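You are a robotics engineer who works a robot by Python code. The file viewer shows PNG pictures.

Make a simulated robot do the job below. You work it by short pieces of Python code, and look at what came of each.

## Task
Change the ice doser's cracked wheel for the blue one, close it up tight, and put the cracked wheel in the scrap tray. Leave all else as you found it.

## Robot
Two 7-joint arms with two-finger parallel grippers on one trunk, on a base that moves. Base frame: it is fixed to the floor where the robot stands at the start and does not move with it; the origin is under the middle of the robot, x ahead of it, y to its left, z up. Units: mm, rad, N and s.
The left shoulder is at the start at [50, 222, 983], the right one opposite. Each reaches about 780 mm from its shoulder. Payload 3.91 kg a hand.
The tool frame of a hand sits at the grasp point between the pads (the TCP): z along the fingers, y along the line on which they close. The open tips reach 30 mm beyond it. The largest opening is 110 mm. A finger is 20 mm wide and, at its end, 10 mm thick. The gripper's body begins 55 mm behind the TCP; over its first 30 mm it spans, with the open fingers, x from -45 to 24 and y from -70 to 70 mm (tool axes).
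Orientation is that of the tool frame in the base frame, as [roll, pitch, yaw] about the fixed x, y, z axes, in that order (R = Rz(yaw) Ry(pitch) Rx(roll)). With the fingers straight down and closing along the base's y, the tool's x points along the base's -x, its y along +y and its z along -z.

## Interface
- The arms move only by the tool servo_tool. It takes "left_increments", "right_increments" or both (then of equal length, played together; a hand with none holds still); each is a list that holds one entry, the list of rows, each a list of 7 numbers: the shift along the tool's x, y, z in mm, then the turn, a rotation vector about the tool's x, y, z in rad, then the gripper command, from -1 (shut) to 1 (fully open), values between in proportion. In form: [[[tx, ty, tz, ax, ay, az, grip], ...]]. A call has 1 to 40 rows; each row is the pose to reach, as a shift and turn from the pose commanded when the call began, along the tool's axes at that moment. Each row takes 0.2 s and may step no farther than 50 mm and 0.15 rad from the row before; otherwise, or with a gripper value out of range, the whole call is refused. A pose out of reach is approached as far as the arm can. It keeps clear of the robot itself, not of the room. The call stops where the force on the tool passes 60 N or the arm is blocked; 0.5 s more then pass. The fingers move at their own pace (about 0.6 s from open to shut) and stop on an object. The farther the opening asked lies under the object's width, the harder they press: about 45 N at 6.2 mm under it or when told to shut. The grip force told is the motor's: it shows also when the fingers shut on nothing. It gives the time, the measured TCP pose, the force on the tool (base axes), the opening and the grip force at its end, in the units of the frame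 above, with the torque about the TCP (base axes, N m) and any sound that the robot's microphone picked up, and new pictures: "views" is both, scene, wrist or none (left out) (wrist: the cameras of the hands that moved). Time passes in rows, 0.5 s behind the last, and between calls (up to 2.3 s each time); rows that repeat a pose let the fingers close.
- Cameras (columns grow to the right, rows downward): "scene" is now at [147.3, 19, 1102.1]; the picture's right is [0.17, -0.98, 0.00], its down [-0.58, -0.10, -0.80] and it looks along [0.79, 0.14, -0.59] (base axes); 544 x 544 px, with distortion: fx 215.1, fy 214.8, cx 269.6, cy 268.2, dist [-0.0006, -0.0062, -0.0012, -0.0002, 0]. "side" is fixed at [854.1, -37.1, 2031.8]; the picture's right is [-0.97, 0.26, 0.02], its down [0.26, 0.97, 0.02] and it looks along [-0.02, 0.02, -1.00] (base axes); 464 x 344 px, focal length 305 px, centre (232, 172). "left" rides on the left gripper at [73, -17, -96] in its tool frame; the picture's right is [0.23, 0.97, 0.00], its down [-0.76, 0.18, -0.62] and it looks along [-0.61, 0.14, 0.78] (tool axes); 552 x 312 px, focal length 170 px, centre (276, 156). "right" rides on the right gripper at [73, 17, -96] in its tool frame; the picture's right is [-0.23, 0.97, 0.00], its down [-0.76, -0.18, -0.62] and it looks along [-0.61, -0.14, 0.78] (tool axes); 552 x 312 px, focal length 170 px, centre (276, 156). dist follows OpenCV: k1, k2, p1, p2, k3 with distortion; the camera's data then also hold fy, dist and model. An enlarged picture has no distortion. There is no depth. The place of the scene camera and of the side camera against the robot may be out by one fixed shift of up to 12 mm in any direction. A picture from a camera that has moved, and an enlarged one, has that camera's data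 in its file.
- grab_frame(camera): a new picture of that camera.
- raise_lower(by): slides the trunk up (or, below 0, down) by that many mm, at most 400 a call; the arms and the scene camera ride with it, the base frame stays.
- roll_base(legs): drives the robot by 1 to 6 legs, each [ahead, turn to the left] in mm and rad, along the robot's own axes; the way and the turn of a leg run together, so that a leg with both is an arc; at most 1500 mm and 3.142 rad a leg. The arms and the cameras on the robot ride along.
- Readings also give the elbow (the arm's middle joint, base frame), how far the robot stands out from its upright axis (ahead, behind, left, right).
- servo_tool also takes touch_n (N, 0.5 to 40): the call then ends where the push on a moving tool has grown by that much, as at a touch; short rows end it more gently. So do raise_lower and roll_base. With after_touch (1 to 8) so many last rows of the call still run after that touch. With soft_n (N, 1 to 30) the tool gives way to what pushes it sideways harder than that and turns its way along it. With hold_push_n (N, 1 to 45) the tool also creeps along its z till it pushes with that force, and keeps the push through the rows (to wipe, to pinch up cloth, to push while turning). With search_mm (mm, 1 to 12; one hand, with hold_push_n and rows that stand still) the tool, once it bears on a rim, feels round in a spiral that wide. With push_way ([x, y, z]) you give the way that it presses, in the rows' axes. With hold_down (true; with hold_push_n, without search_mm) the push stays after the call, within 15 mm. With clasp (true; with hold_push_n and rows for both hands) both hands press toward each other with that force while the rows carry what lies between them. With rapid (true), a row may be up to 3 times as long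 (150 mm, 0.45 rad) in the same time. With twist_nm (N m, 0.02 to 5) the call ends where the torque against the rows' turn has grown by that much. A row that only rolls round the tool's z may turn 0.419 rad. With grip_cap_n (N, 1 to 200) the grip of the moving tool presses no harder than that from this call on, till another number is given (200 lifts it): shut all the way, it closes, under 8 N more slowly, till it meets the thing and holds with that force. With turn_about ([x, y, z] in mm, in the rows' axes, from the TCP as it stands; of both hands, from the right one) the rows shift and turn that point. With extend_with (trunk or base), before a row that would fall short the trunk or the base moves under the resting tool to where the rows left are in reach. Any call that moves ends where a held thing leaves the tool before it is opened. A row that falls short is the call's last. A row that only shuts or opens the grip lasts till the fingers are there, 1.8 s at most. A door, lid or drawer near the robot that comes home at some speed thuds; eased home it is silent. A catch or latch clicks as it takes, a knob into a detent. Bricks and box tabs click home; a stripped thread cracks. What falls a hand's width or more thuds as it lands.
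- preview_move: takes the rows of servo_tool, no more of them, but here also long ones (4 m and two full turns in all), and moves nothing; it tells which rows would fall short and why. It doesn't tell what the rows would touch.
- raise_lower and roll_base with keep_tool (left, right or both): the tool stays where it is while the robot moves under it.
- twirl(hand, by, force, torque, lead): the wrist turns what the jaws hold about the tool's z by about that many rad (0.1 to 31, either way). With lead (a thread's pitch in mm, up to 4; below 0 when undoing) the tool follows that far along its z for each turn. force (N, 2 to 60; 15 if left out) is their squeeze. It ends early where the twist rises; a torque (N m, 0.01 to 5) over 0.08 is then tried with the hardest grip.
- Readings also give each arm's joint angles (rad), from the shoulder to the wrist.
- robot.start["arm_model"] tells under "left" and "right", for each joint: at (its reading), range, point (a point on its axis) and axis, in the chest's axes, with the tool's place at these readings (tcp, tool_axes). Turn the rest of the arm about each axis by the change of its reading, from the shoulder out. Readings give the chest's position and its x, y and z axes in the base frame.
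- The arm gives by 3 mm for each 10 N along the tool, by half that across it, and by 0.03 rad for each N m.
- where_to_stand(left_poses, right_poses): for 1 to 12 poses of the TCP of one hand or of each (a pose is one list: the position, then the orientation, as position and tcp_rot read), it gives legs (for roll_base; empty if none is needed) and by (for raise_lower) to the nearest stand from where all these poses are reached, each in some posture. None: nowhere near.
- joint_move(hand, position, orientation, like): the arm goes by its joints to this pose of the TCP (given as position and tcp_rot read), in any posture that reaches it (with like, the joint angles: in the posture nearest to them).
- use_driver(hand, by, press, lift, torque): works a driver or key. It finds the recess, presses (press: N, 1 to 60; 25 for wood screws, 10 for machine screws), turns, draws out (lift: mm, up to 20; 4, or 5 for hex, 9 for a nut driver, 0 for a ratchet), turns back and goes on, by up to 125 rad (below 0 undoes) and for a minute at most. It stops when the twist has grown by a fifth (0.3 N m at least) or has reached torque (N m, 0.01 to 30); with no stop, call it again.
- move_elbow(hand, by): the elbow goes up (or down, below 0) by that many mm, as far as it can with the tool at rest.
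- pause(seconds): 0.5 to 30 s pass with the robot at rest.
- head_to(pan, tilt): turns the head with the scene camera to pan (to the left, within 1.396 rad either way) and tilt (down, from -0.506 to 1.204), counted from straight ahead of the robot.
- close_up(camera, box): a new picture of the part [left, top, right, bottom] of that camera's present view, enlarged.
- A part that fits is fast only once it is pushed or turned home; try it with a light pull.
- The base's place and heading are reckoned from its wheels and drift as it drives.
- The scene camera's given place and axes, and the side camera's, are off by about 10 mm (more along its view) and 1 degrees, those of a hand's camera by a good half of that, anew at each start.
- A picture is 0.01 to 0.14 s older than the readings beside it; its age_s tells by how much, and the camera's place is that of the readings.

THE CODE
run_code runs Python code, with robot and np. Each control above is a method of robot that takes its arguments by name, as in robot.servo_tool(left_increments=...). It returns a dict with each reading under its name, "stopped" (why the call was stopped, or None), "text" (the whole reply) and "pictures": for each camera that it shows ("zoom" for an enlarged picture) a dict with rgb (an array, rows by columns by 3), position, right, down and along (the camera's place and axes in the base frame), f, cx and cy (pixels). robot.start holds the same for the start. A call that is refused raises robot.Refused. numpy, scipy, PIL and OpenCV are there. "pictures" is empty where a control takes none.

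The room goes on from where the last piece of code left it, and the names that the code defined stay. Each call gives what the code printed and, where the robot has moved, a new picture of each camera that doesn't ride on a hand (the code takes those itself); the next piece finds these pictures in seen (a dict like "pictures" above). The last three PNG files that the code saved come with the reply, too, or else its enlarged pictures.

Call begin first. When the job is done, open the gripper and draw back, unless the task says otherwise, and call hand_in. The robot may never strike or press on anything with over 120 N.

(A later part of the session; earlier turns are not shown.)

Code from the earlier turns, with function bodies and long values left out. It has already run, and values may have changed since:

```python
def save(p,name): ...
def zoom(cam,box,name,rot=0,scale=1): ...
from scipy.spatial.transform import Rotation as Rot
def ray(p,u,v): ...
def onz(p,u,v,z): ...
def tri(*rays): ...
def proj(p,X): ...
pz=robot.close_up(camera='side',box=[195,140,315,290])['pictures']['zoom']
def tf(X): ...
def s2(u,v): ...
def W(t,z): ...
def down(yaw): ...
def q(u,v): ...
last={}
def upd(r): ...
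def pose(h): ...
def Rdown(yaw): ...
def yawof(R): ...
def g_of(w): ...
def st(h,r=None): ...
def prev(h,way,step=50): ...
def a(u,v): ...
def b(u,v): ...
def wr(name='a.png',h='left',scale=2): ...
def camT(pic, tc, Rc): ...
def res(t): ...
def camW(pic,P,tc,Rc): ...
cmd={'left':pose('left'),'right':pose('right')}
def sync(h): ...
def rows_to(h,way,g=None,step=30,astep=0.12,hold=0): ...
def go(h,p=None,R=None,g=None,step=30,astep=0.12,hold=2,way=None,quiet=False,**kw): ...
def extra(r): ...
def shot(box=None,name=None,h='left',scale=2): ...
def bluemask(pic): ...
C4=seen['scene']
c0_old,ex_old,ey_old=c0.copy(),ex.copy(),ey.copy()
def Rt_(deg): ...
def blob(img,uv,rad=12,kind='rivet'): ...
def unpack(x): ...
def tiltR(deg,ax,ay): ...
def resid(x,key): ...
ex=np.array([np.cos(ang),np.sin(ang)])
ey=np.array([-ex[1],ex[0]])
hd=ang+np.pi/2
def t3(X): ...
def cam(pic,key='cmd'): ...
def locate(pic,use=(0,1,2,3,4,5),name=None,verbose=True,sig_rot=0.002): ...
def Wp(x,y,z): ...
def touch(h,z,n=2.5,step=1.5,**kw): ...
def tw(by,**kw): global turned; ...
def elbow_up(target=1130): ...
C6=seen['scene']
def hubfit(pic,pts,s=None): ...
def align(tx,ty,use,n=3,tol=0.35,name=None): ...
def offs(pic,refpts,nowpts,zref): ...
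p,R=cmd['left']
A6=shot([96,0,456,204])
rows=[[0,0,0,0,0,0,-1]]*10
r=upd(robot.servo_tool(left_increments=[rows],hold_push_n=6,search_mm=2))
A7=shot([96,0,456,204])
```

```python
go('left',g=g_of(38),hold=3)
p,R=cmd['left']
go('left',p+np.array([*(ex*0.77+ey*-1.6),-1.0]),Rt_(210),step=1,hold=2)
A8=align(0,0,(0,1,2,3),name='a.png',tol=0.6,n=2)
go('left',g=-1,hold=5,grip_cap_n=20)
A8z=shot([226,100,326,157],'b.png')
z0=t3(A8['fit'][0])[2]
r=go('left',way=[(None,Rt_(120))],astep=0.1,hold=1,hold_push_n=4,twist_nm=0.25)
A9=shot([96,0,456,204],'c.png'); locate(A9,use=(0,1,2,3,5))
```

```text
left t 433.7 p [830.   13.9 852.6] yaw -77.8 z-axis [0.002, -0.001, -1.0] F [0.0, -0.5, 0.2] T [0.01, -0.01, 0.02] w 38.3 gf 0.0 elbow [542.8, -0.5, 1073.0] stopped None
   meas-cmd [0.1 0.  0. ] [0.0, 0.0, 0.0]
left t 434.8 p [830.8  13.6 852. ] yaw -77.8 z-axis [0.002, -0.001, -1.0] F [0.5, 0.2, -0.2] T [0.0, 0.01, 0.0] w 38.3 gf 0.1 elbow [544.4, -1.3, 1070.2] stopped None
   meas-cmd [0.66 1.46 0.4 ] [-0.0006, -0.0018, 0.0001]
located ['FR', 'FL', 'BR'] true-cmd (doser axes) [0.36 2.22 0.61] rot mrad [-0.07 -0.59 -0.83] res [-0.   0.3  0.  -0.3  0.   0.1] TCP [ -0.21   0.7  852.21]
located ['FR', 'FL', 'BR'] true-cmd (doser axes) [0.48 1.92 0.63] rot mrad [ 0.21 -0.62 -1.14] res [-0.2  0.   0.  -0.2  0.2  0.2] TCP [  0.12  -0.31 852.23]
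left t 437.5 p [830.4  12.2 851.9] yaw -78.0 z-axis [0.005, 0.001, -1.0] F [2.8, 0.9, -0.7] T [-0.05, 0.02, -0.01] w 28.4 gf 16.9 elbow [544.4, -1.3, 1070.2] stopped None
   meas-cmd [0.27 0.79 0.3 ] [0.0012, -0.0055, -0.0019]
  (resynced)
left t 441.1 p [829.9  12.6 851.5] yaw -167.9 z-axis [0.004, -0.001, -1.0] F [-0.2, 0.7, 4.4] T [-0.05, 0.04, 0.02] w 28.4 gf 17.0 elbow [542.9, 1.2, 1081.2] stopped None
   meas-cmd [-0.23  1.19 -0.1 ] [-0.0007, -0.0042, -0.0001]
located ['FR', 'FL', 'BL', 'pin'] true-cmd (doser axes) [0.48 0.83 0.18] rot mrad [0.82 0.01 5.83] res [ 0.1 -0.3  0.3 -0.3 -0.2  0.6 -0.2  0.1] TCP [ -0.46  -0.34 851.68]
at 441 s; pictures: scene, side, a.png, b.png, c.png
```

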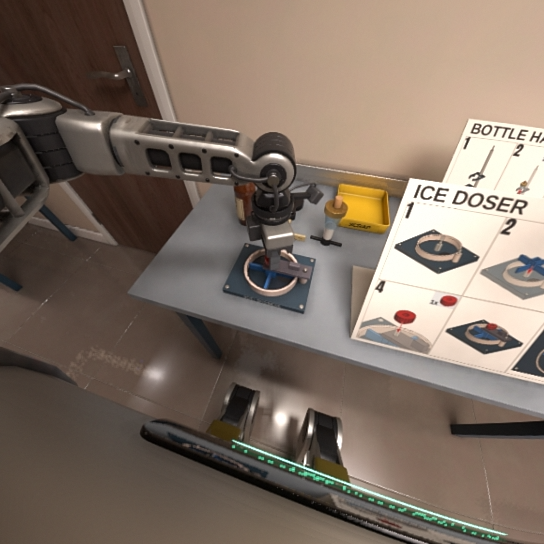

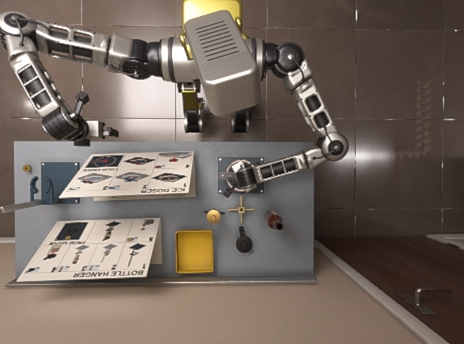

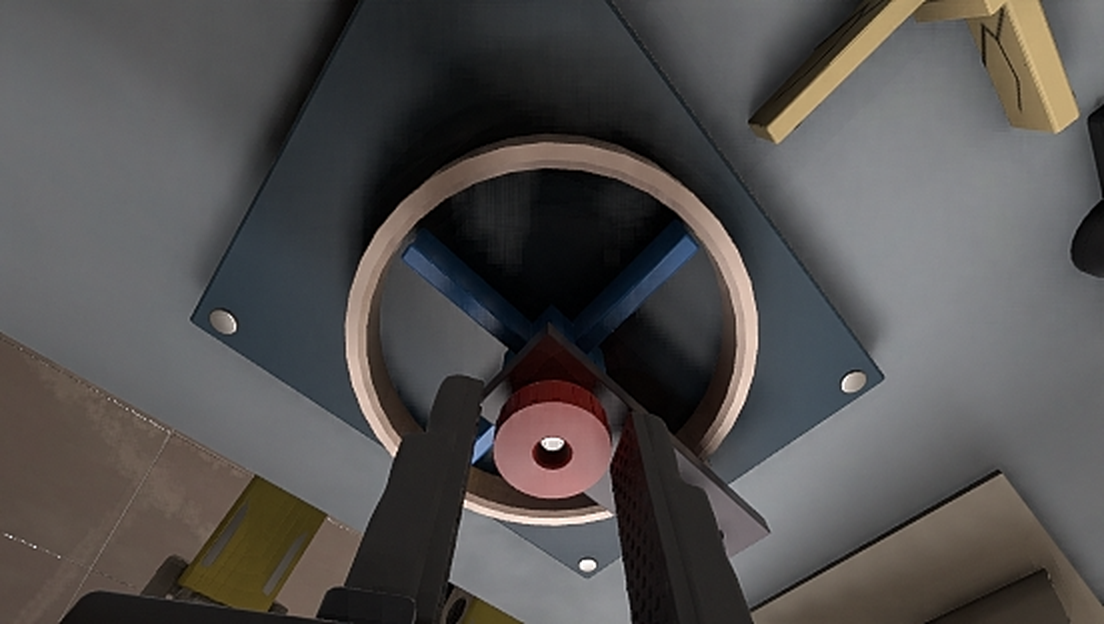

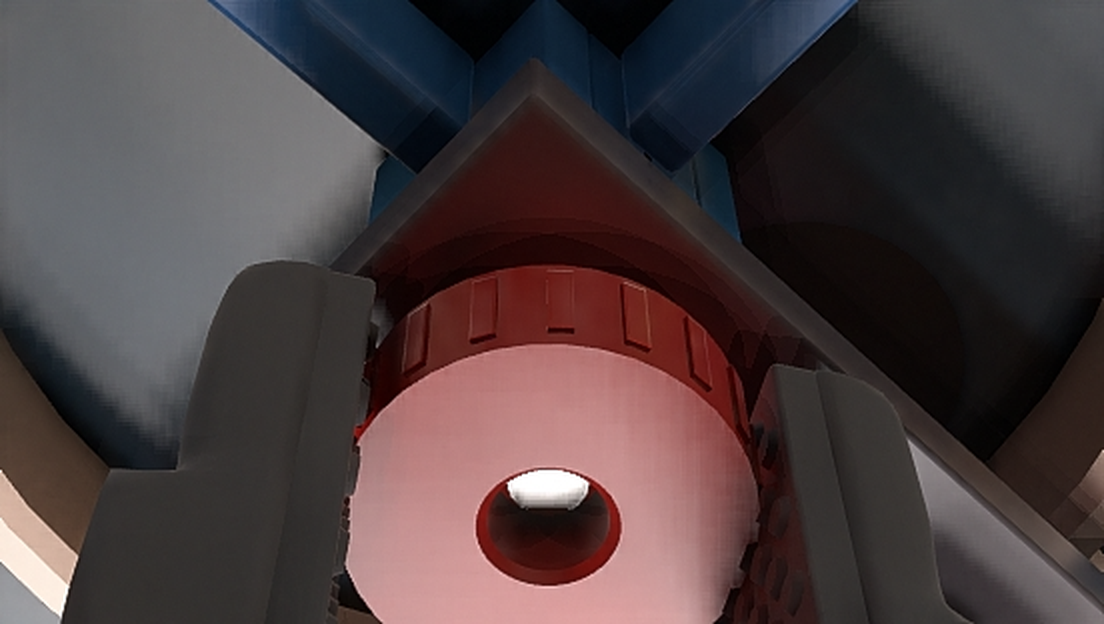

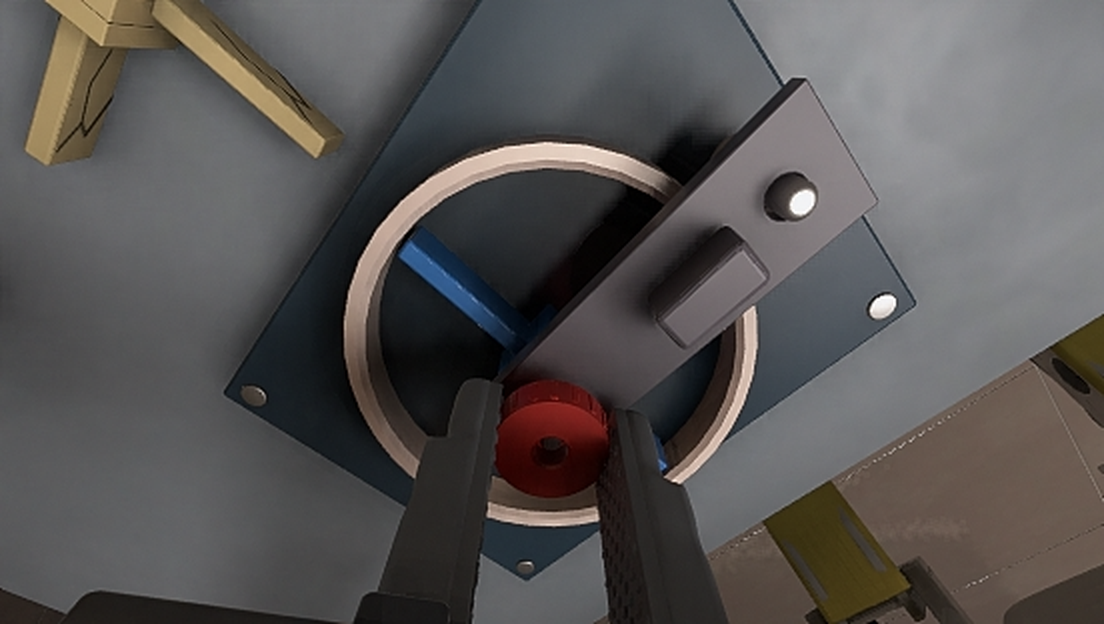

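```python
turned=np.radians(90)
r=go('left',way=[(None,Rt_(40)),(None,Rt_(-40))],astep=0.12,hold=1,hold_push_n=4,twist_nm=0.25)
turned+=np.radians(160)
A9=shot([96,0,456,204],'a.png'); locate(A9,use=(0,1,2,3,5))
p,R=cmd['left']
r=go('left',p+[0,0,2.5],R,step=0.5,hold=3,touch_n=8)
A10=shot([96,0,456,204],'b.png'); locate(A10,use=(0,1,2,3,5))
```

```text
(resynced)
left t 446.3 p [831.7  13.7 851.5] yaw 32.4 z-axis [-0.002, 0.004, -1.0] F [1.4, 2.6, 5.3] T [-0.05, -0.16, 0.01] w 28.4 gf 17.1 elbow [546.0, 0.9, 1093.9] stopped None
   meas-cmd [1.8 1.1 0. ] [0.0044, 0.0016, 0.0045]
located ['FR', 'BL', 'pin'] true-cmd (doser axes) [ 0.    0.02 -0.45] rot mrad [-0.47 -0.36  2.58] res [ 0.   0.4  0.1 -0.5 -0.1 -0.1] TCP [  0.44   0.45 851.05]
left t 448.1 p [831.7  13.7 851.5] yaw 32.3 z-axis [0.001, 0.006, -1.0] F [3.4, 3.5, 0.0] T [-0.07, -0.11, -0.02] w 28.4 gf 16.5 elbow [546.0, 0.9, 1093.9] stopped None
   meas-cmd [ 0.   0.  -2.5] [0.0016, -0.0025, -0.002]
located ['FR', 'BL', 'pin'] true-cmd (doser axes) [ 0.04 -0.13 -2.92] rot mrad [ 0.25  0.18 -0.51] res [ 0.1  0.  -0.1  0.1  0.1 -0.4] TCP [  0.47   0.3  851.08]
at 448 s; pictures: scene, side, a.png, b.png
```

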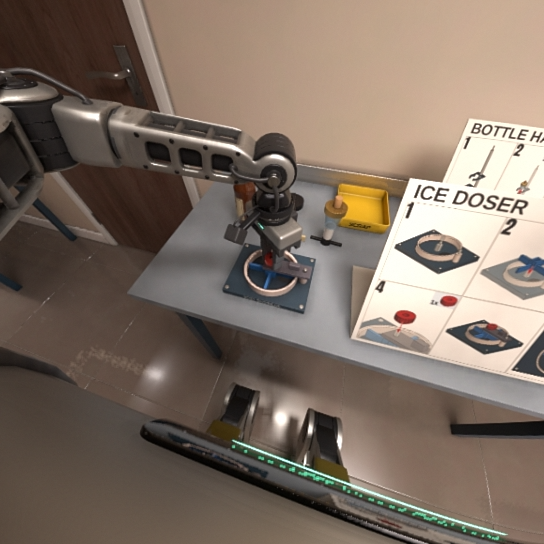

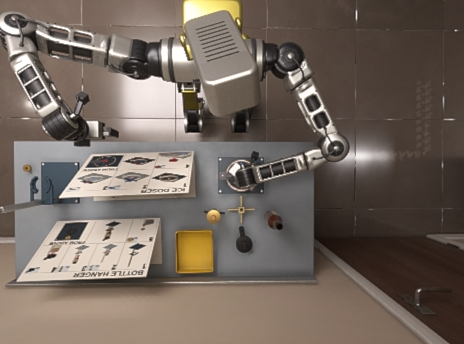

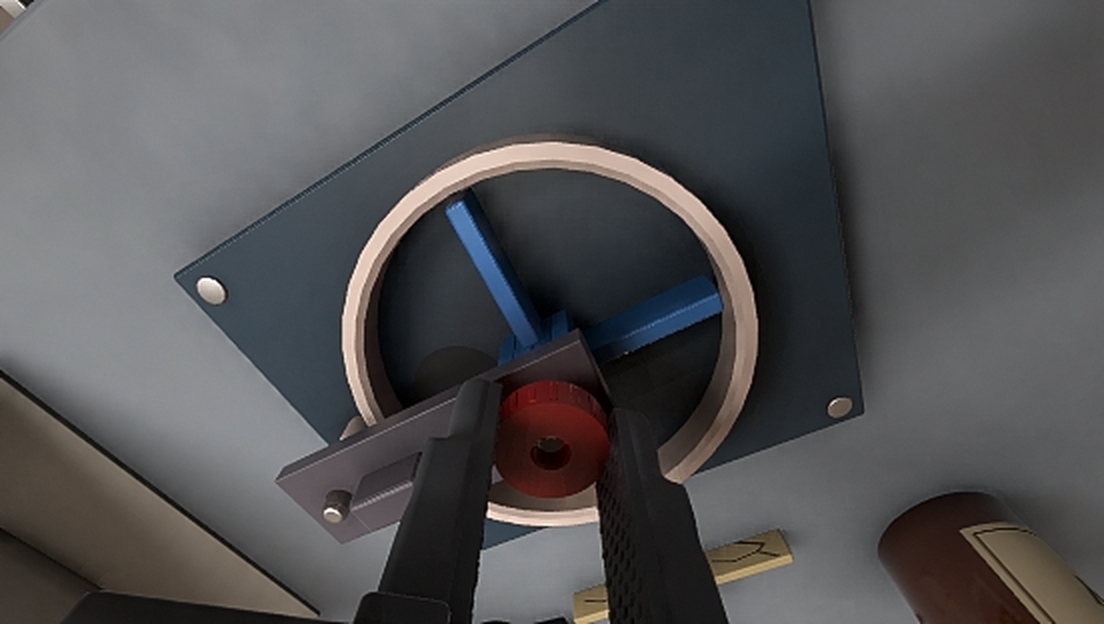

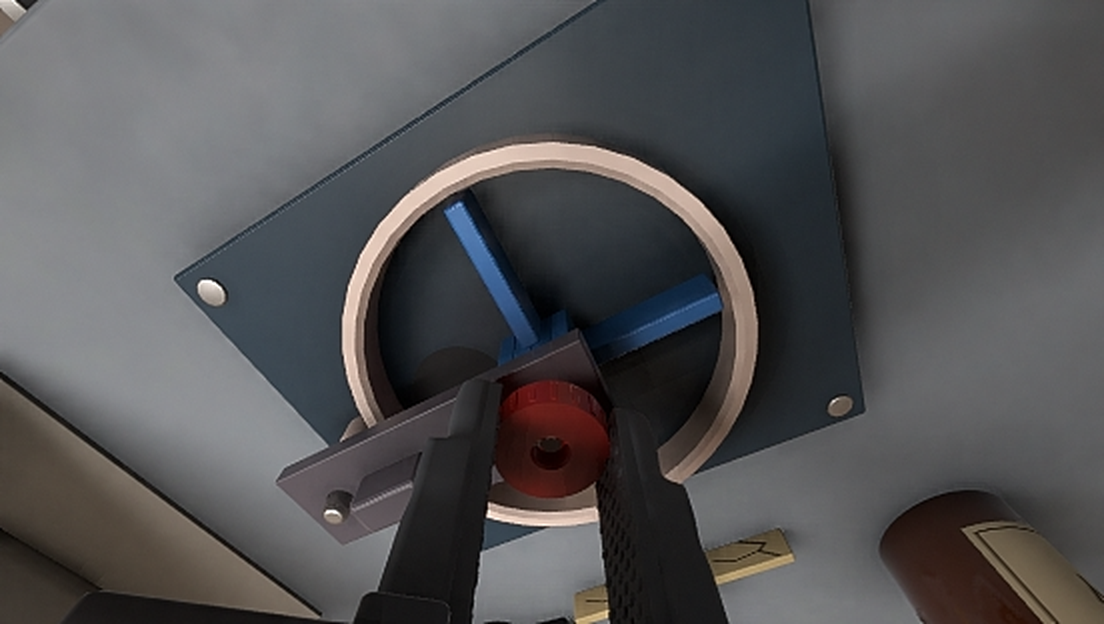

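```python
p,R=cmd['left']
r=go('left',p+[0,0,1.5],R,step=0.5,hold=3,touch_n=8)
go('left',p+[0,0,-0.3],R,step=1,hold=1)
go('left',g=g_of(40),hold=3)
sync('left')
go('left',None,Rt_(0),astep=0.12,hold=2)
A11=align(0,0,(0,1,2,3,5),name='a.png',tol=0.5,n=3)
```

```text
left t 449.5 p [831.6  13.7 851.5] yaw 32.1 z-axis [0.003, 0.003, -1.0] F [3.9, 0.7, -4.0] T [0.05, -0.08, -0.03] w 28.4 gf 17.1 elbow [546.0, 0.9, 1093.9] stopped None
   meas-cmd [-0.1  0.  -4. ] [-0.0009, -0.0041, -0.005]
left t 450.2 p [831.6  13.7 851.5] yaw 32.1 z-axis [0.003, 0.006, -1.0] F [2.6, 3.1, -0.1] T [0.02, -0.08, 0.01] w 28.4 gf 16.5 elbow [546.0, 0.9, 1093.9] stopped None
   meas-cmd [-0.1  0.  -2.2] [0.0018, -0.0048, -0.005]
left t 451.8 p [831.7  13.7 851.4] yaw 31.9 z-axis [0.002, 0.006, -1.0] F [0.5, 0.7, -0.6] T [0.01, 0.02, -0.03] w 40.6 gf 0.1 elbow [546.0, 0.9, 1093.9] stopped None
   meas-cmd [ 0.   0.  -2.3] [0.0013, -0.0039, -0.009]
left t 453.5 p [830.1  12.7 851.8] yaw 72.5 z-axis [-0.005, -0.006, -1.0] F [0.4, -0.7, 0.3] T [0.03, -0.01, -0.01] w 40.6 gf 0.1 elbow [545.9, 2.9, 1090.6] stopped None
   meas-cmd [-1.6 -1.   0.4] [-0.0059, 0.0046, 0.0063]
located ['FL', 'BR', 'pin'] true-cmd (doser axes) [-1.91 -1.47  0.72] rot mrad [-0.83  0.36  5.26] res [ 0.  -0.3  0.8 -0.3 -0.9  1.3] TCP [ -1.48  -1.04 852.12]
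located ['FL', 'BR', 'pin'] true-cmd (doser axes) [-2.15 -0.95  0.82] rot mrad [-0.73  0.44  1.84] res [ 0.1 -0.2  0.5 -0.3 -0.7  0.9] TCP [ -0.23   0.53 852.22]
located ['FL', 'BR', 'pin'] true-cmd (doser axes) [-1.09 -1.15  0.87] rot mrad [-0.73  0.39  2.14] res [ 0.1 -0.2  0.6 -0.3 -0.7  0.9] TCP [  1.06  -0.21 852.27]
at 455 s; pictures: scene, side, a.png
```

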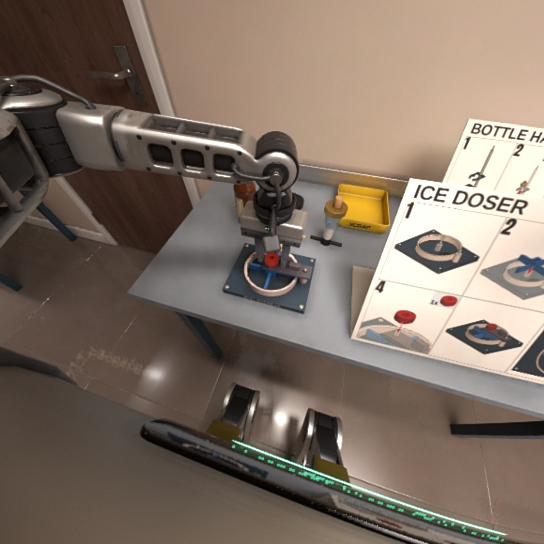

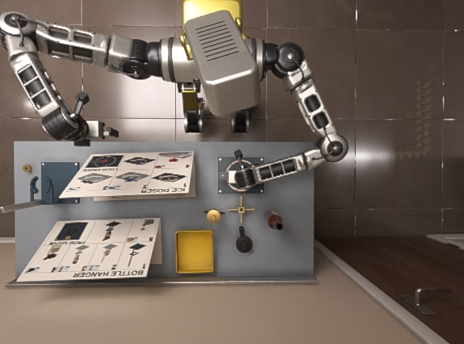

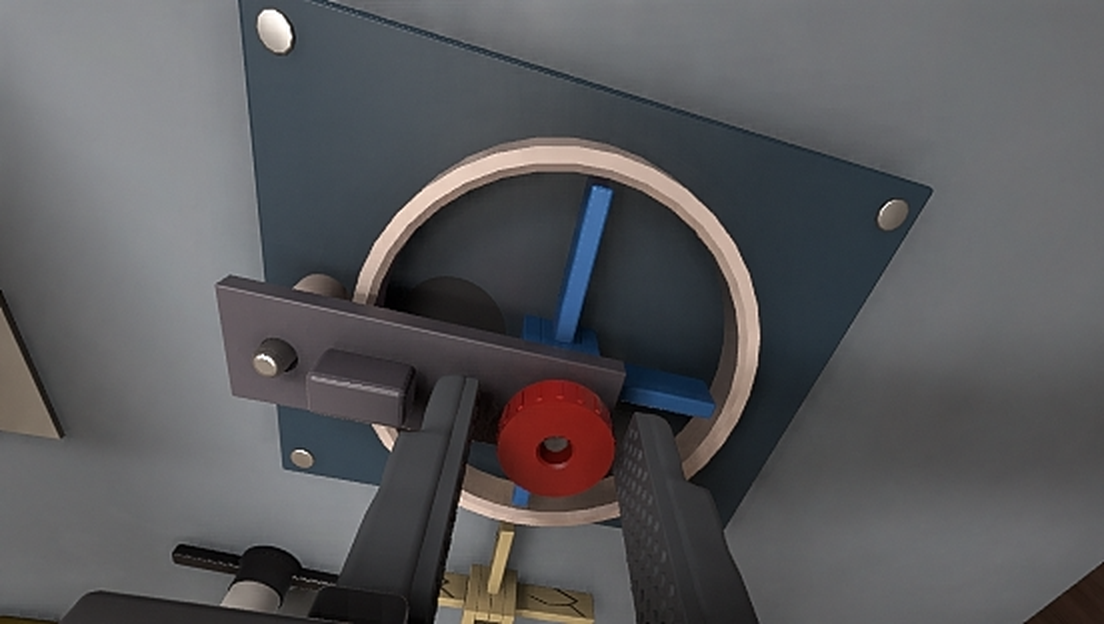

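```python
p,R=cmd['left']
go('left',p+np.array([*(ex*-0.7),-1.3]),R@Rot.from_rotvec(R.T@np.array([0.003,-0.0025,0])).as_matrix(),step=1,hold=2)
r=tw(12.5,force=15,lead=1.25)
A12=shot([96,0,456,204],'a.png'); locate(A12,use=(0,1,2,3,5))
zoom('scene',[245,225,325,305],'c.png',0,1.5)
```

```text
left t 456.0 p [831.2  12.2 849.7] yaw 72.4 z-axis [-0.005, -0.005, -1.0] F [-0.2, 0.0, -0.7] T [-0.01, 0.01, 0.01] w 40.6 gf 0.1 elbow [545.5, 1.8, 1087.2] stopped None
   meas-cmd [-1.62 -1.68 -0.4 ] [-0.0076, 0.0077, 0.0043]
left t 504.2 p [831.1  12.  848.4] yaw 75.7 z-axis [-0.001, 0.01, -1.0] F [-0.1, -0.6, 0.2] T [0.02, 0.01, 0.01] w 45.3 gf 0.0 elbow [540.8, -4.0, 1056.8] stopped None
  | fingers rolled: 12.497
  | strokes: 5
[1.333, 0.599, -1.543, 1.874, -1.799, 1.531, -1.799]
turned 2.683482911027506
located ['FL', 'BR', 'pin'] true-cmd (doser axes) [-0.32  0.63 -0.1 ] rot mrad [-0.17  0.02  0.51] res [-0.  -0.1  0.2 -0.1 -0.1  0.2] TCP [  0.07  -0.74 848.3 ]
at 504 s; pictures: scene, side, a.png, c.png
```

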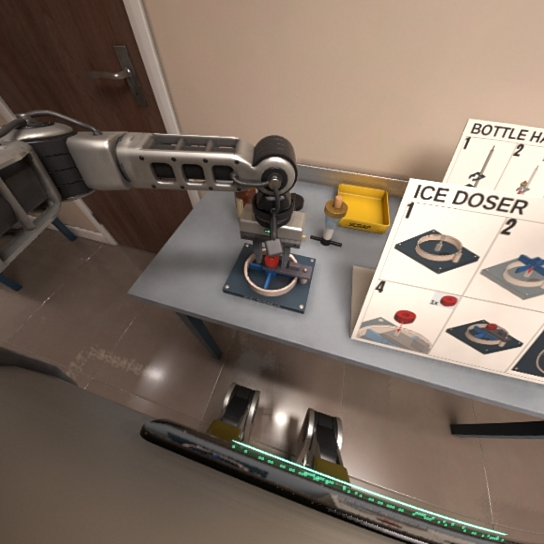

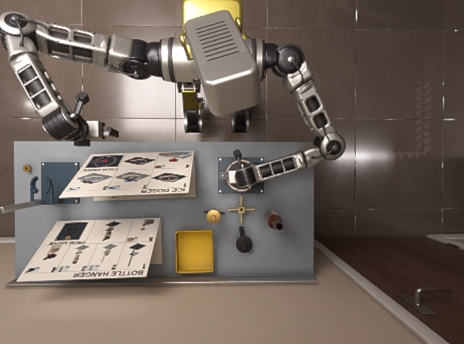

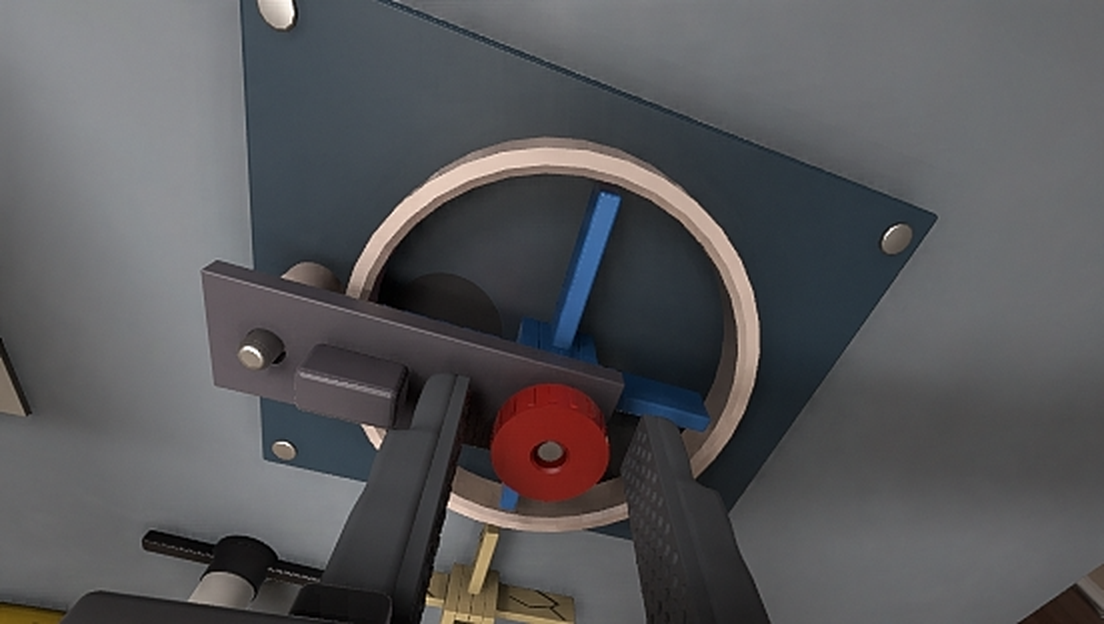

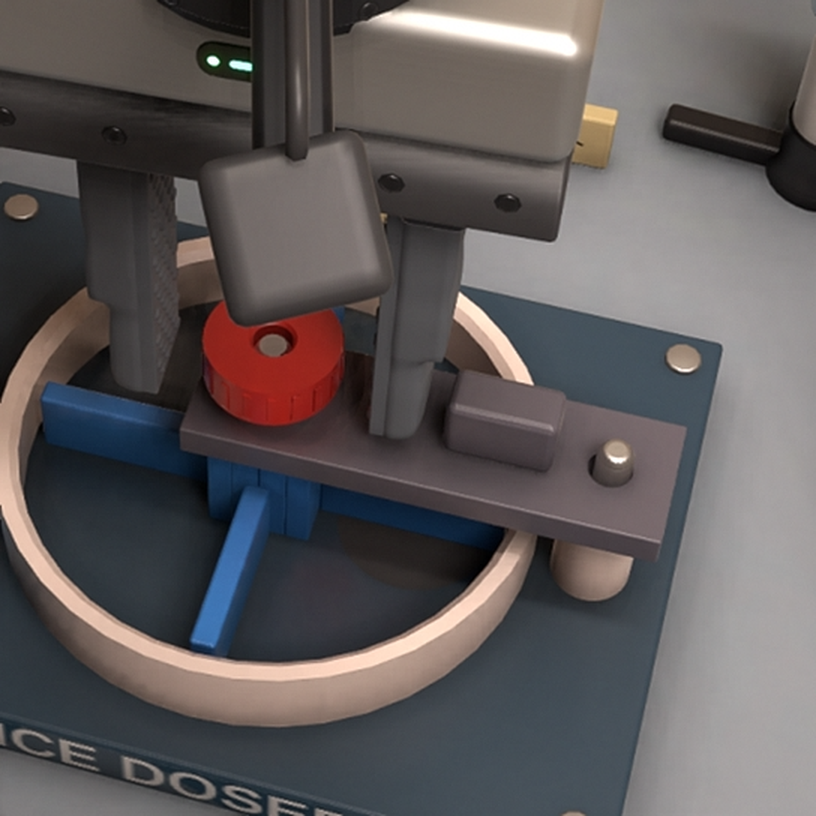

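```python
go('left',None,Rt_(0),astep=0.05,hold=1)
elbow_up(1120)
r=tw(12.5,force=15,lead=1.25)
A12=shot([96,0,456,204],'a.png'); locate(A12,use=(0,1,2,3,4,5))
zoom('scene',[245,225,325,305],'c.png',0,1.5)
```

```text
left t 505.1 p [829.3  11.1 847.7] yaw 72.4 z-axis [-0.001, -0.006, -1.0] F [-0.3, 0.4, 1.0] T [-0.03, 0.02, 0.01] w 45.3 gf 0.1 elbow [540.8, -4.0, 1056.8] stopped None
   meas-cmd [-1.8 -0.9 -0.7] [-0.0059, 0.0013, 0.0043]
left t 506.0 p [829.5  11.2 847.5] yaw 72.3 z-axis [-0.002, -0.006, -1.0] F [-0.3, -0.4, -0.2] T [0.01, -0.02, -0.01] w 45.3 gf 0.0 elbow [546.9, 3.1, 1094.2] stopped None
left t 561.8 p [832.  11. 846.] yaw -82.3 z-axis [0.001, -0.004, -1.0] F [0.3, 0.8, -0.2] T [0.02, -0.03, -0.01] w 45.6 gf 0.0 elbow [547.7, -21.8, 1007.1] stopped it turns too hard, or the strokes slip, at about 0.70 N m
  | fingers rolled: 8.954
  | strokes: 7
  | stopped: it turns too hard, or the strokes slip, at about 0.70 N m
[1.121, 0.572, -1.292, 1.864, -1.922, 1.696, 1.662]
turned 4.108598301764415
located ['FR', 'FL', 'BR', 'stud'] true-cmd (doser axes) [-1.41  1.8   0.92] rot mrad [ 0.46 -1.34 -1.27] res [-0.2  0.2  0.1 -0.5  0.2  0.1 -0.3  0.3] TCP [  0.14  -0.25 846.92]
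at 562 s; pictures: scene, side, a.png, c.png
```

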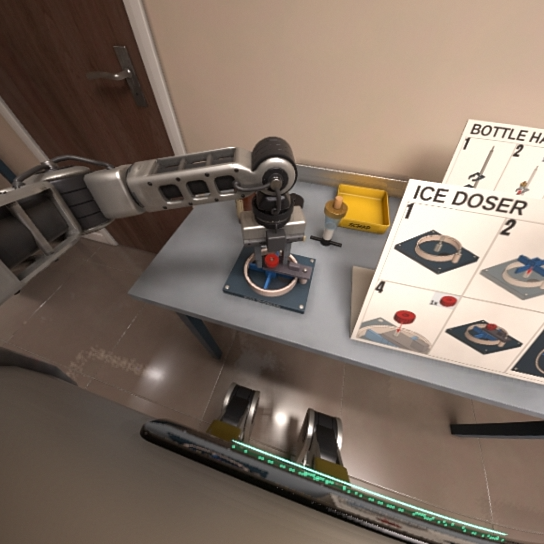

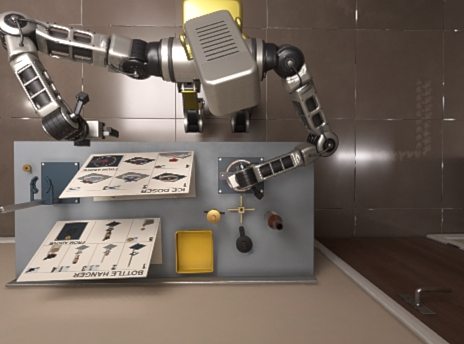

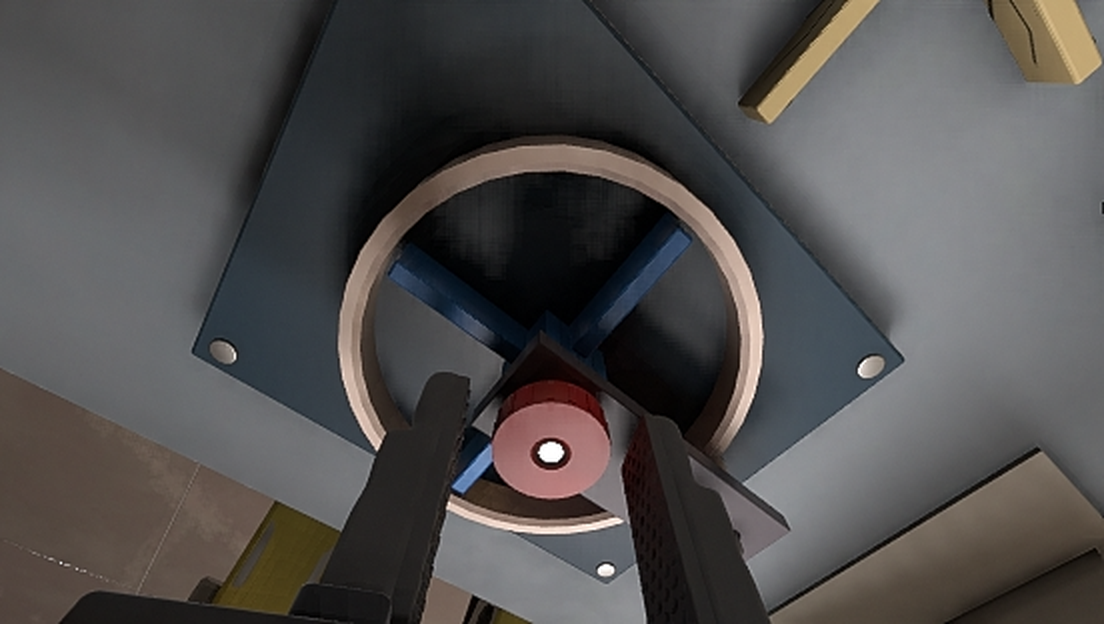

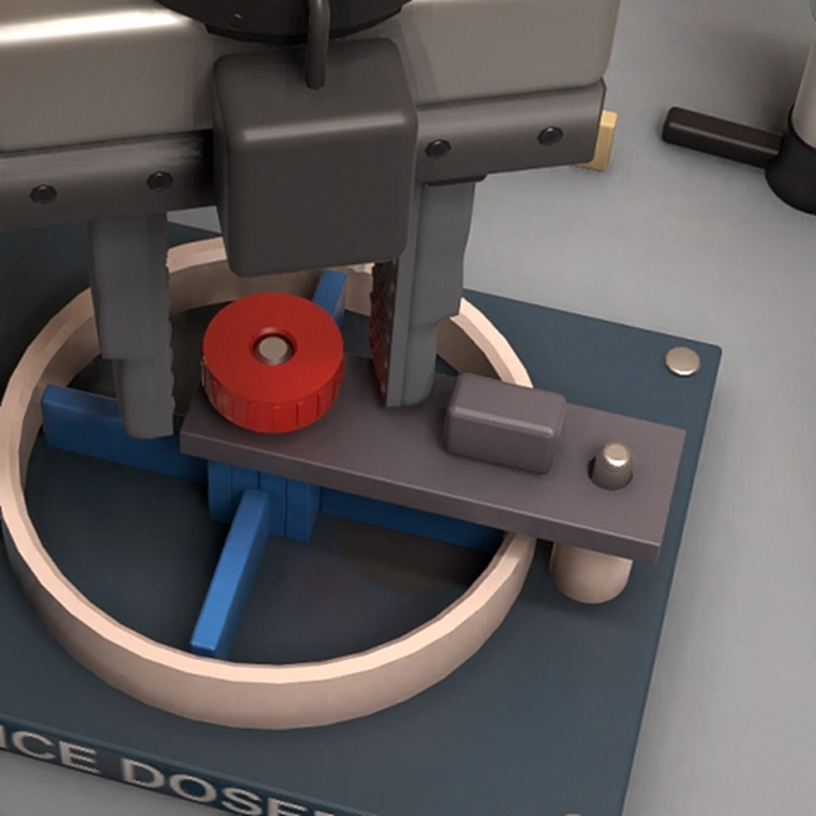

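```python
print([k for k in r.keys()])
elbow_up(1100)
go('left',g=-1,hold=5,grip_cap_n=45)
T0=shot([226,100,326,157],'a.png')
p,R=cmd['left']; y0=yawof(R)
for d in (0.6,1.2,1.8):
    r=go('left',None,R@Rot.from_rotvec([0,0,np.radians(d)]).as_matrix(),astep=0.005,hold=3,twist_nm=0.45)
    if r['stopped'] or abs(last['left_torque'][2])>0.38: break
T1=shot([226,100,326,157],'b.png')
go('left',None,R,astep=0.02,hold=1)
go('left',g=g_of(44),hold=4)
```

```text
['stopped', 'text', 'time_s', 'left_position', 'left_tcp_rot', 'left_force', 'left_mean force', 'left_torque', 'left_gripper_width', 'left_gripper_force', 'left_joint angles', 'left_elbow', 'right_position', 'right_tcp_rot', 'right_force', 'right_mean force', 'right_torque', 'right_gripper_width', 'right_gripper_force', 'right_joint angles', 'right_elbow', 'trunk travel left (down, up)', 'robot x, y, heading', 'stands out', 'chest position', 'chest axes', 'head pan, tilt', 'fingers rolled', 'strokes', 'pictures']
left t 563.1 p [832.2  11.1 845.5] yaw -82.3 z-axis [-0.0, -0.004, -1.0] F [0.3, -0.2, 0.7] T [0.01, -0.03, -0.02] w 45.6 gf 0.0 elbow [553.6, 3.8, 1101.1] stopped None
left t 564.7 p [832.1  11.  845.8] yaw -82.1 z-axis [-0.0, -0.004, -1.0] F [-0.1, 0.7, 0.0] T [-0.04, 0.04, 0.0] w 28.3 gf 44.6 elbow [553.6, 3.8, 1101.1] stopped None
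   meas-cmd [ 0.1  0.  -0.2] [-0.0002, 0.0012, 0.002]
left t 566.8 p [832.1  11.  845.9] yaw -82.4 z-axis [-0.001, -0.007, -1.0] F [0.7, -2.1, 0.1] T [-0.02, 0.03, 0.26] w 28.3 gf 44.9 elbow [553.6, 3.8, 1101.1] stopped None
   meas-cmd [ 0.1  0.  -0.1] [-0.0033, 0.0018, 0.0085]
left t 568.5 p [832.2  11.  845.9] yaw -82.5 z-axis [-0.005, -0.006, -1.0] F [1.8, -2.4, 1.0] T [0.06, 0.12, 0.45] w 28.3 gf 45.1 elbow [551.1, 3.4, 1102.1] stopped None
   meas-cmd [ 0.2  0.  -0.1] [-0.0018, 0.0061, 0.0169]
left t 569.2 p [832.2  11.  845.9] yaw -82.4 z-axis [-0.005, -0.006, -1.0] F [-0.1, -3.6, -0.3] T [0.02, 0.17, 0.14] w 28.3 gf 45.1 elbow [551.1, 3.4, 1102.1] stopped None
   meas-cmd [ 0.2  0.  -0.1] [-0.0018, 0.006, -0.002]
left t 570.6 p [832.1  11.4 846.1] yaw -82.3 z-axis [0.001, -0.006, -1.0] F [0.3, 0.1, -0.2] T [0.01, 0.02, -0.01] w 44.4 gf 0.1 elbow [549.0, 5.1, 1103.6] stopped None
   meas-cmd [0.1 0.4 0.1] [-0.002, -0.0003, -0.001]
at 571 s; pictures: scene, side, a.png, b.png
```

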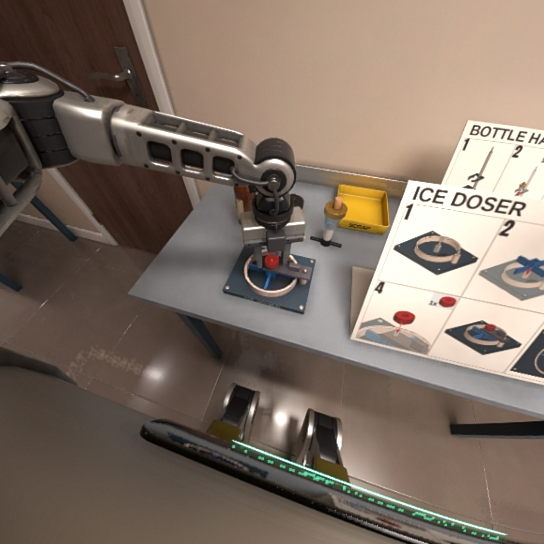

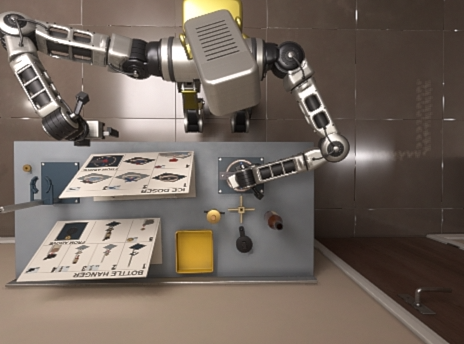

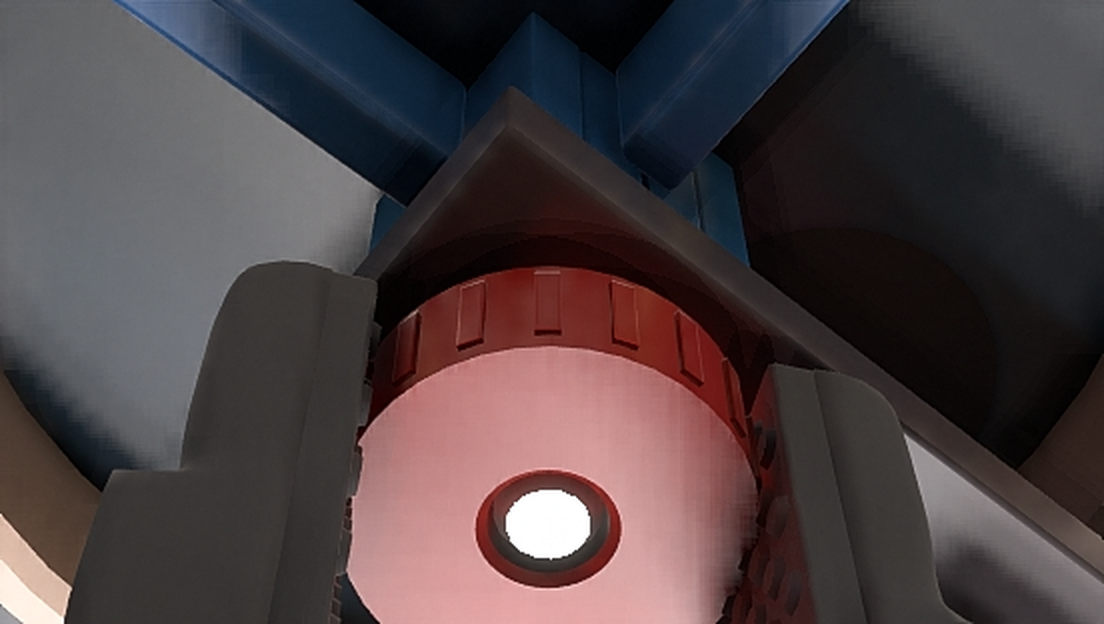

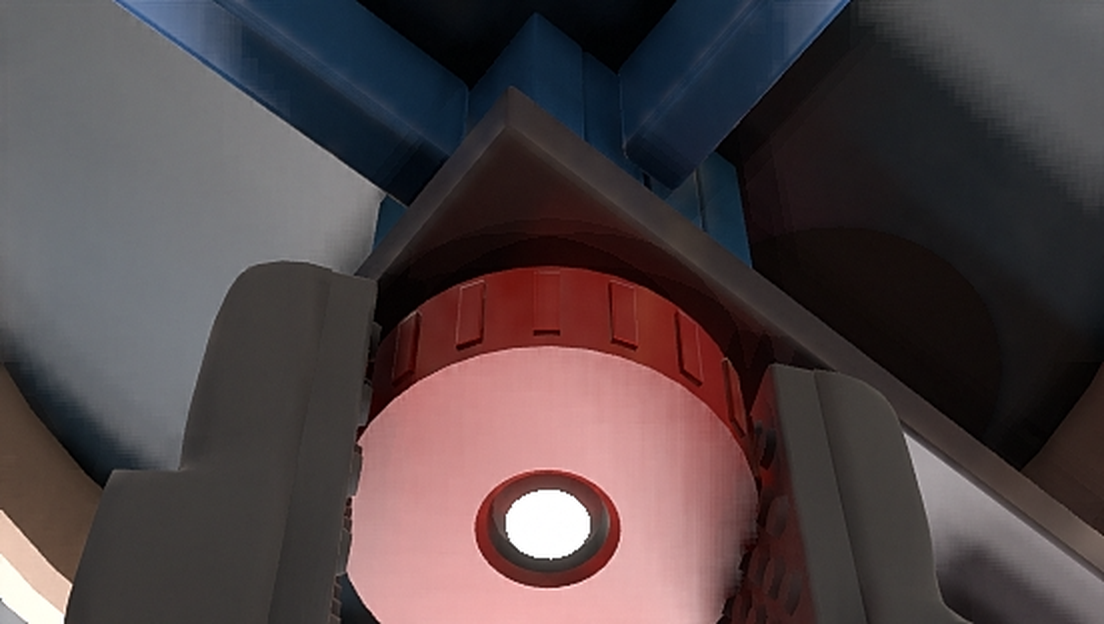

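```python
p,R=cmd['left']
go('left',[p[0],p[1],900],R,step=10,hold=0)
go('left',way=[(None,Rt_(100)),(Wp(0,0,915),Rt_(0))],astep=0.14,hold=3)
F1=shot([96,0,456,204],'a.png'); locate(F1)
go('left',Wp(20,110,990),Rt_(-20),g=1,step=20,hold=5); print(t3(last['left_elbow']))
F2=shot(None,'b.png')
r=upd(robot.head_to(pan=0.0,tilt=0.8)); C7=r['pictures']['scene']
```

```text
left t 572.3 p [831.7  11.8 900.1] yaw -82.3 z-axis [0.001, -0.004, -1.0] F [0.3, 0.0, -0.1] T [0.0, 0.02, -0.02] w 44.4 gf 0.0 elbow [546.4, 1.9, 1125.9] stopped None
   meas-cmd [-0.3  0.8  0.1] [-0.0, -0.0, -0.001]
left t 578.3 p [829.6  14.7 915.3] yaw 71.8 z-axis [0.002, -0.001, -1.0] F [0.4, 0.1, -0.1] T [0.0, -0.05, 0.03] w 44.4 gf 0.1 elbow [544.0, -0.7, 1131.5] stopped None
   meas-cmd [-1.55  1.28  0.3 ] [-0.0008, -0.0025, -0.0057]
located ['FR', 'FL', 'BR', 'stud', 'pin'] true-cmd (doser axes) [-1.21  1.64  1.02] rot mrad [-0.1  -0.81 -3.7 ] res [-0.  -0.6 -0.3  0.4 -0.4  0.2  0.8  0.4  0.3  0. ] TCP [ -1.21   1.64 916.02]
left t 580.8 p [882.6 113.5 991. ] yaw 52.1 z-axis [0.002, -0.0, -1.0] F [0.5, -0.5, 1.2] T [0.0, 0.0, -0.01] w 109.9 gf 0.0 elbow [613.9, 4.5, 1160.6] stopped None
   meas-cmd [-1.31  1.51  1.  ] [-0.0002, -0.0019, -0.0006]
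[-204.06  -75.08 1160.6 ]
at 582 s; pictures: scene, side, a.png, b.png
```

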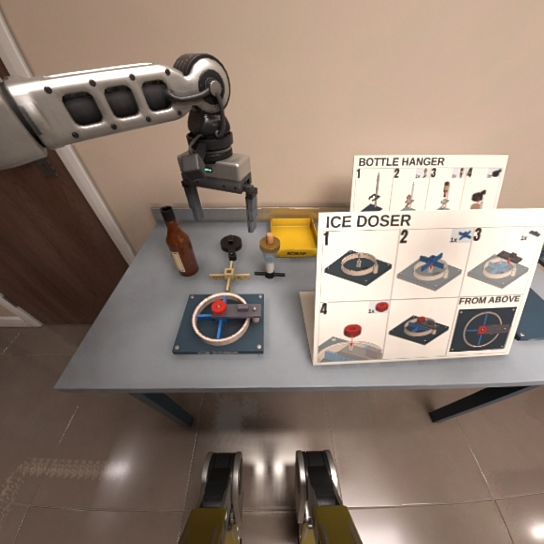

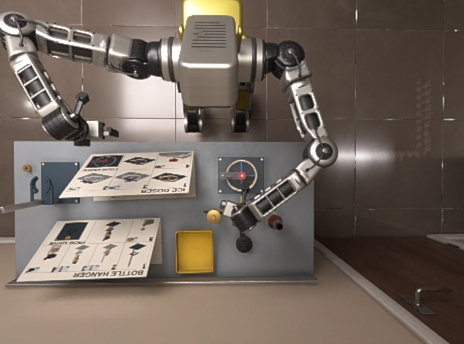

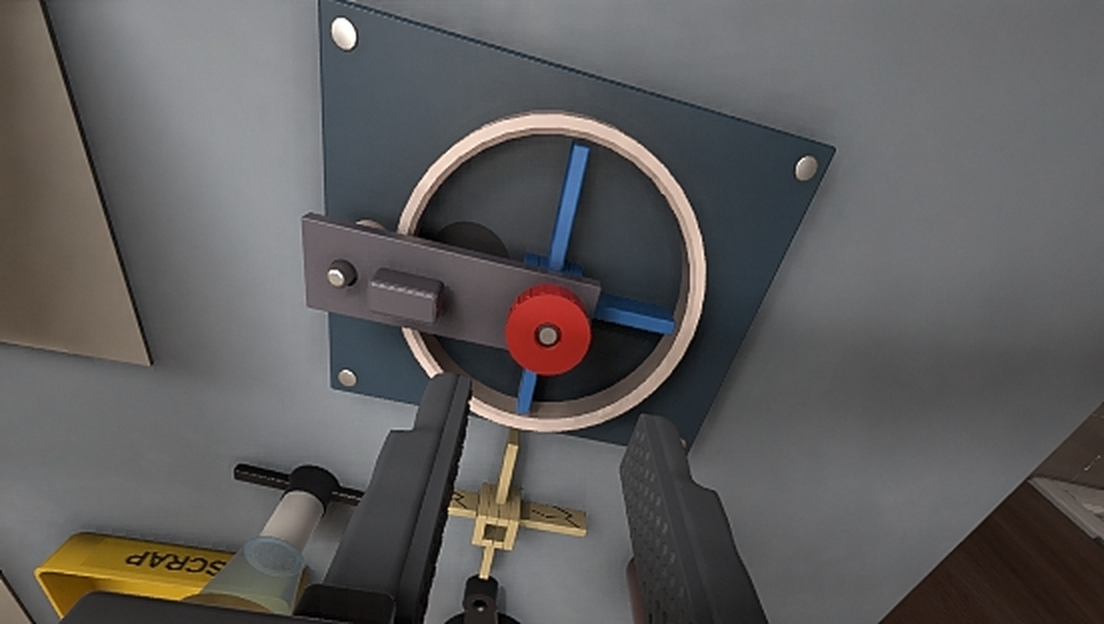

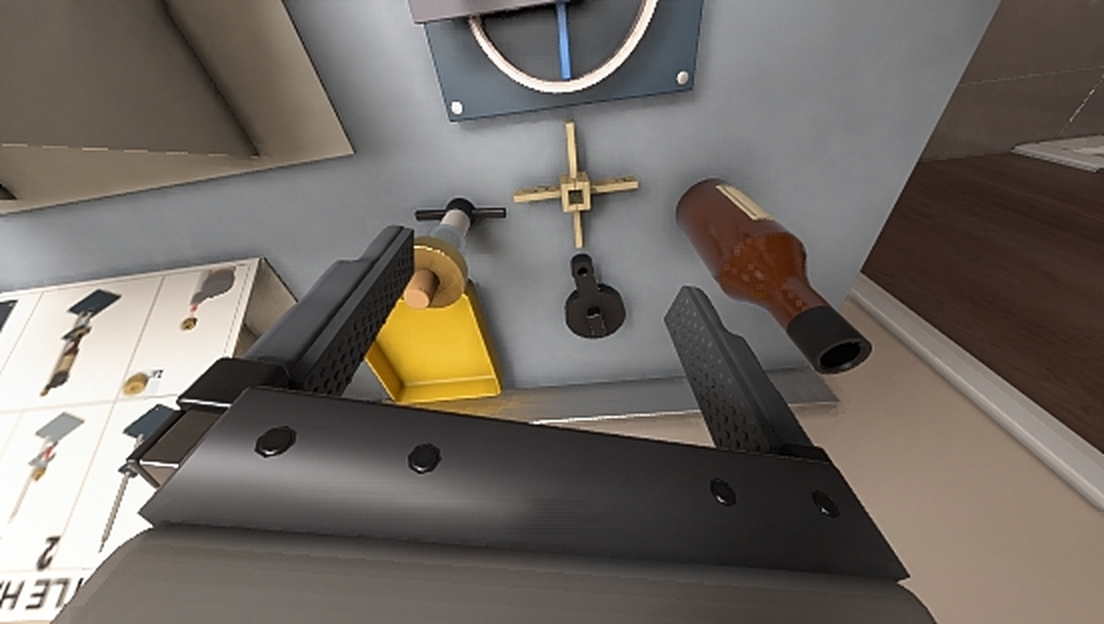

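```python
s0=onz(pz,202,82,829)
def sideD(u_,v_,z):
    d=onz(pz,u_,v_,z)[:2]-s0[:2]; return np.array([d@ex_old,d@ey_old])
for uv in ((50,209),(135,207),(135,303),(53,304)): print('tray',sideD(*uv,795))
print('pourer',sideD(137,178,900),'bottle top',sideD(288,197,968),'card2',sideD(17,180,762))
c=cam(F2)
for uv in ((500,395),(396,403)): print(t3(onz(c,uv[0]/2,uv[1]/2,795)))
print('card2 corner',t3(onz(c,262/2,258/2,762)),'wheel',t3(onz(c,576/2,196/2,790)))
print('pourer top',t3(tri(ray(c,417/2,297/2),ray(C7,270,234))[0]),'bottle top',t3(tri(ray(c,842/2,355/2),ray(C7,166,208))[0]))
print('card2 top',t3(tri(ray(C4,331,155),ray(C6,470,115))[0]))
ch=np.array(last['chest position']); print(t3(ch),last['trunk travel left (down, up)'],last['stands out'],t3(last['right_position']),t3(last['right_elbow']))
for yaw in (0,-20):
    print(robot.where_to_stand(left_poses=[list(Wp(205,275,800))+down(hd+np.radians(yaw)),list(Wp(205,275,930))+down(hd+np.radians(yaw))])['text'])
```

```text
tray [267.88 223.49]
tray [118.01 221.55]
tray [119.22 392.46]
tray [264.15 392.24]
pourer [110.03 152.56] bottle top [-123.08  172.59] card2 [332.23 177.14]
[120.37 389.56 795.  ]
[264.01 390.27 795.  ]
card2 corner [335.7  176.25 762.  ] wheel [  1.77 137.75 790.  ]
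pourer top [106.08 144.04 912.22] bottle top [-134.58  184.76  952.64]
card2 top [ 312.54  305.89 1029.67]
[ 105.15 -405.3  1117.  ] [-358.0, 125.0] [563.0, 293.0, 372.0, 573.0] [ 465.34 -139.6  1099.5 ] [ 607.92 -382.38 1222.1 ]
legs: [[0.0, -1.25], [237.2, 0.0], [0.0, 0.726]]
by: 0.0
legs: [[0.0, -1.25], [237.2, 0.0], [0.0, 0.726]]
by: 0.0
at 582 s; pictures: scene, side
```

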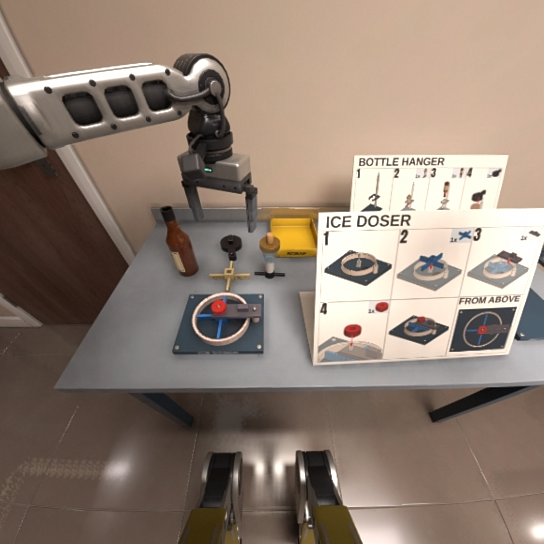

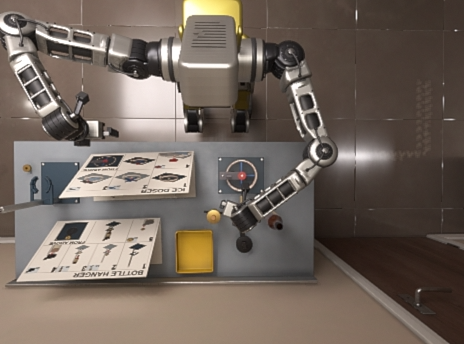

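```python
r=upd(robot.roll_base(legs=[[0,np.radians(-45)]],keep_tool='left')); st('left'); extra(r)
print(last['robot x, y, heading'],t3(last['chest position']),t3(last['left_position']),t3(last['left_elbow']),last['left_joint angles'])
sync('left');sync('right')
r=upd(robot.head_to(pan=0.75,tilt=0.8))
```

```text
left t 588.9 p [876.9 113.8 991.6] yaw 52.4 z-axis [0.003, 0.004, -1.0] F [0.1, 0.5, -1.1] T [-0.02, 0.0, 0.02] w 109.9 gf 0.2 elbow [600.0, 72.7, 1113.8] stopped None
[805.4, -403.0, 0.486] [ 105.03 -404.6  1115.1 ] [ 12.78 109.57 991.6 ] [-238.2   -14.43 1113.8 ] [1.784, 1.677, -1.532, 2.08, -1.47, 1.798, -2.295]
at 590 s; pictures: scene, side
```

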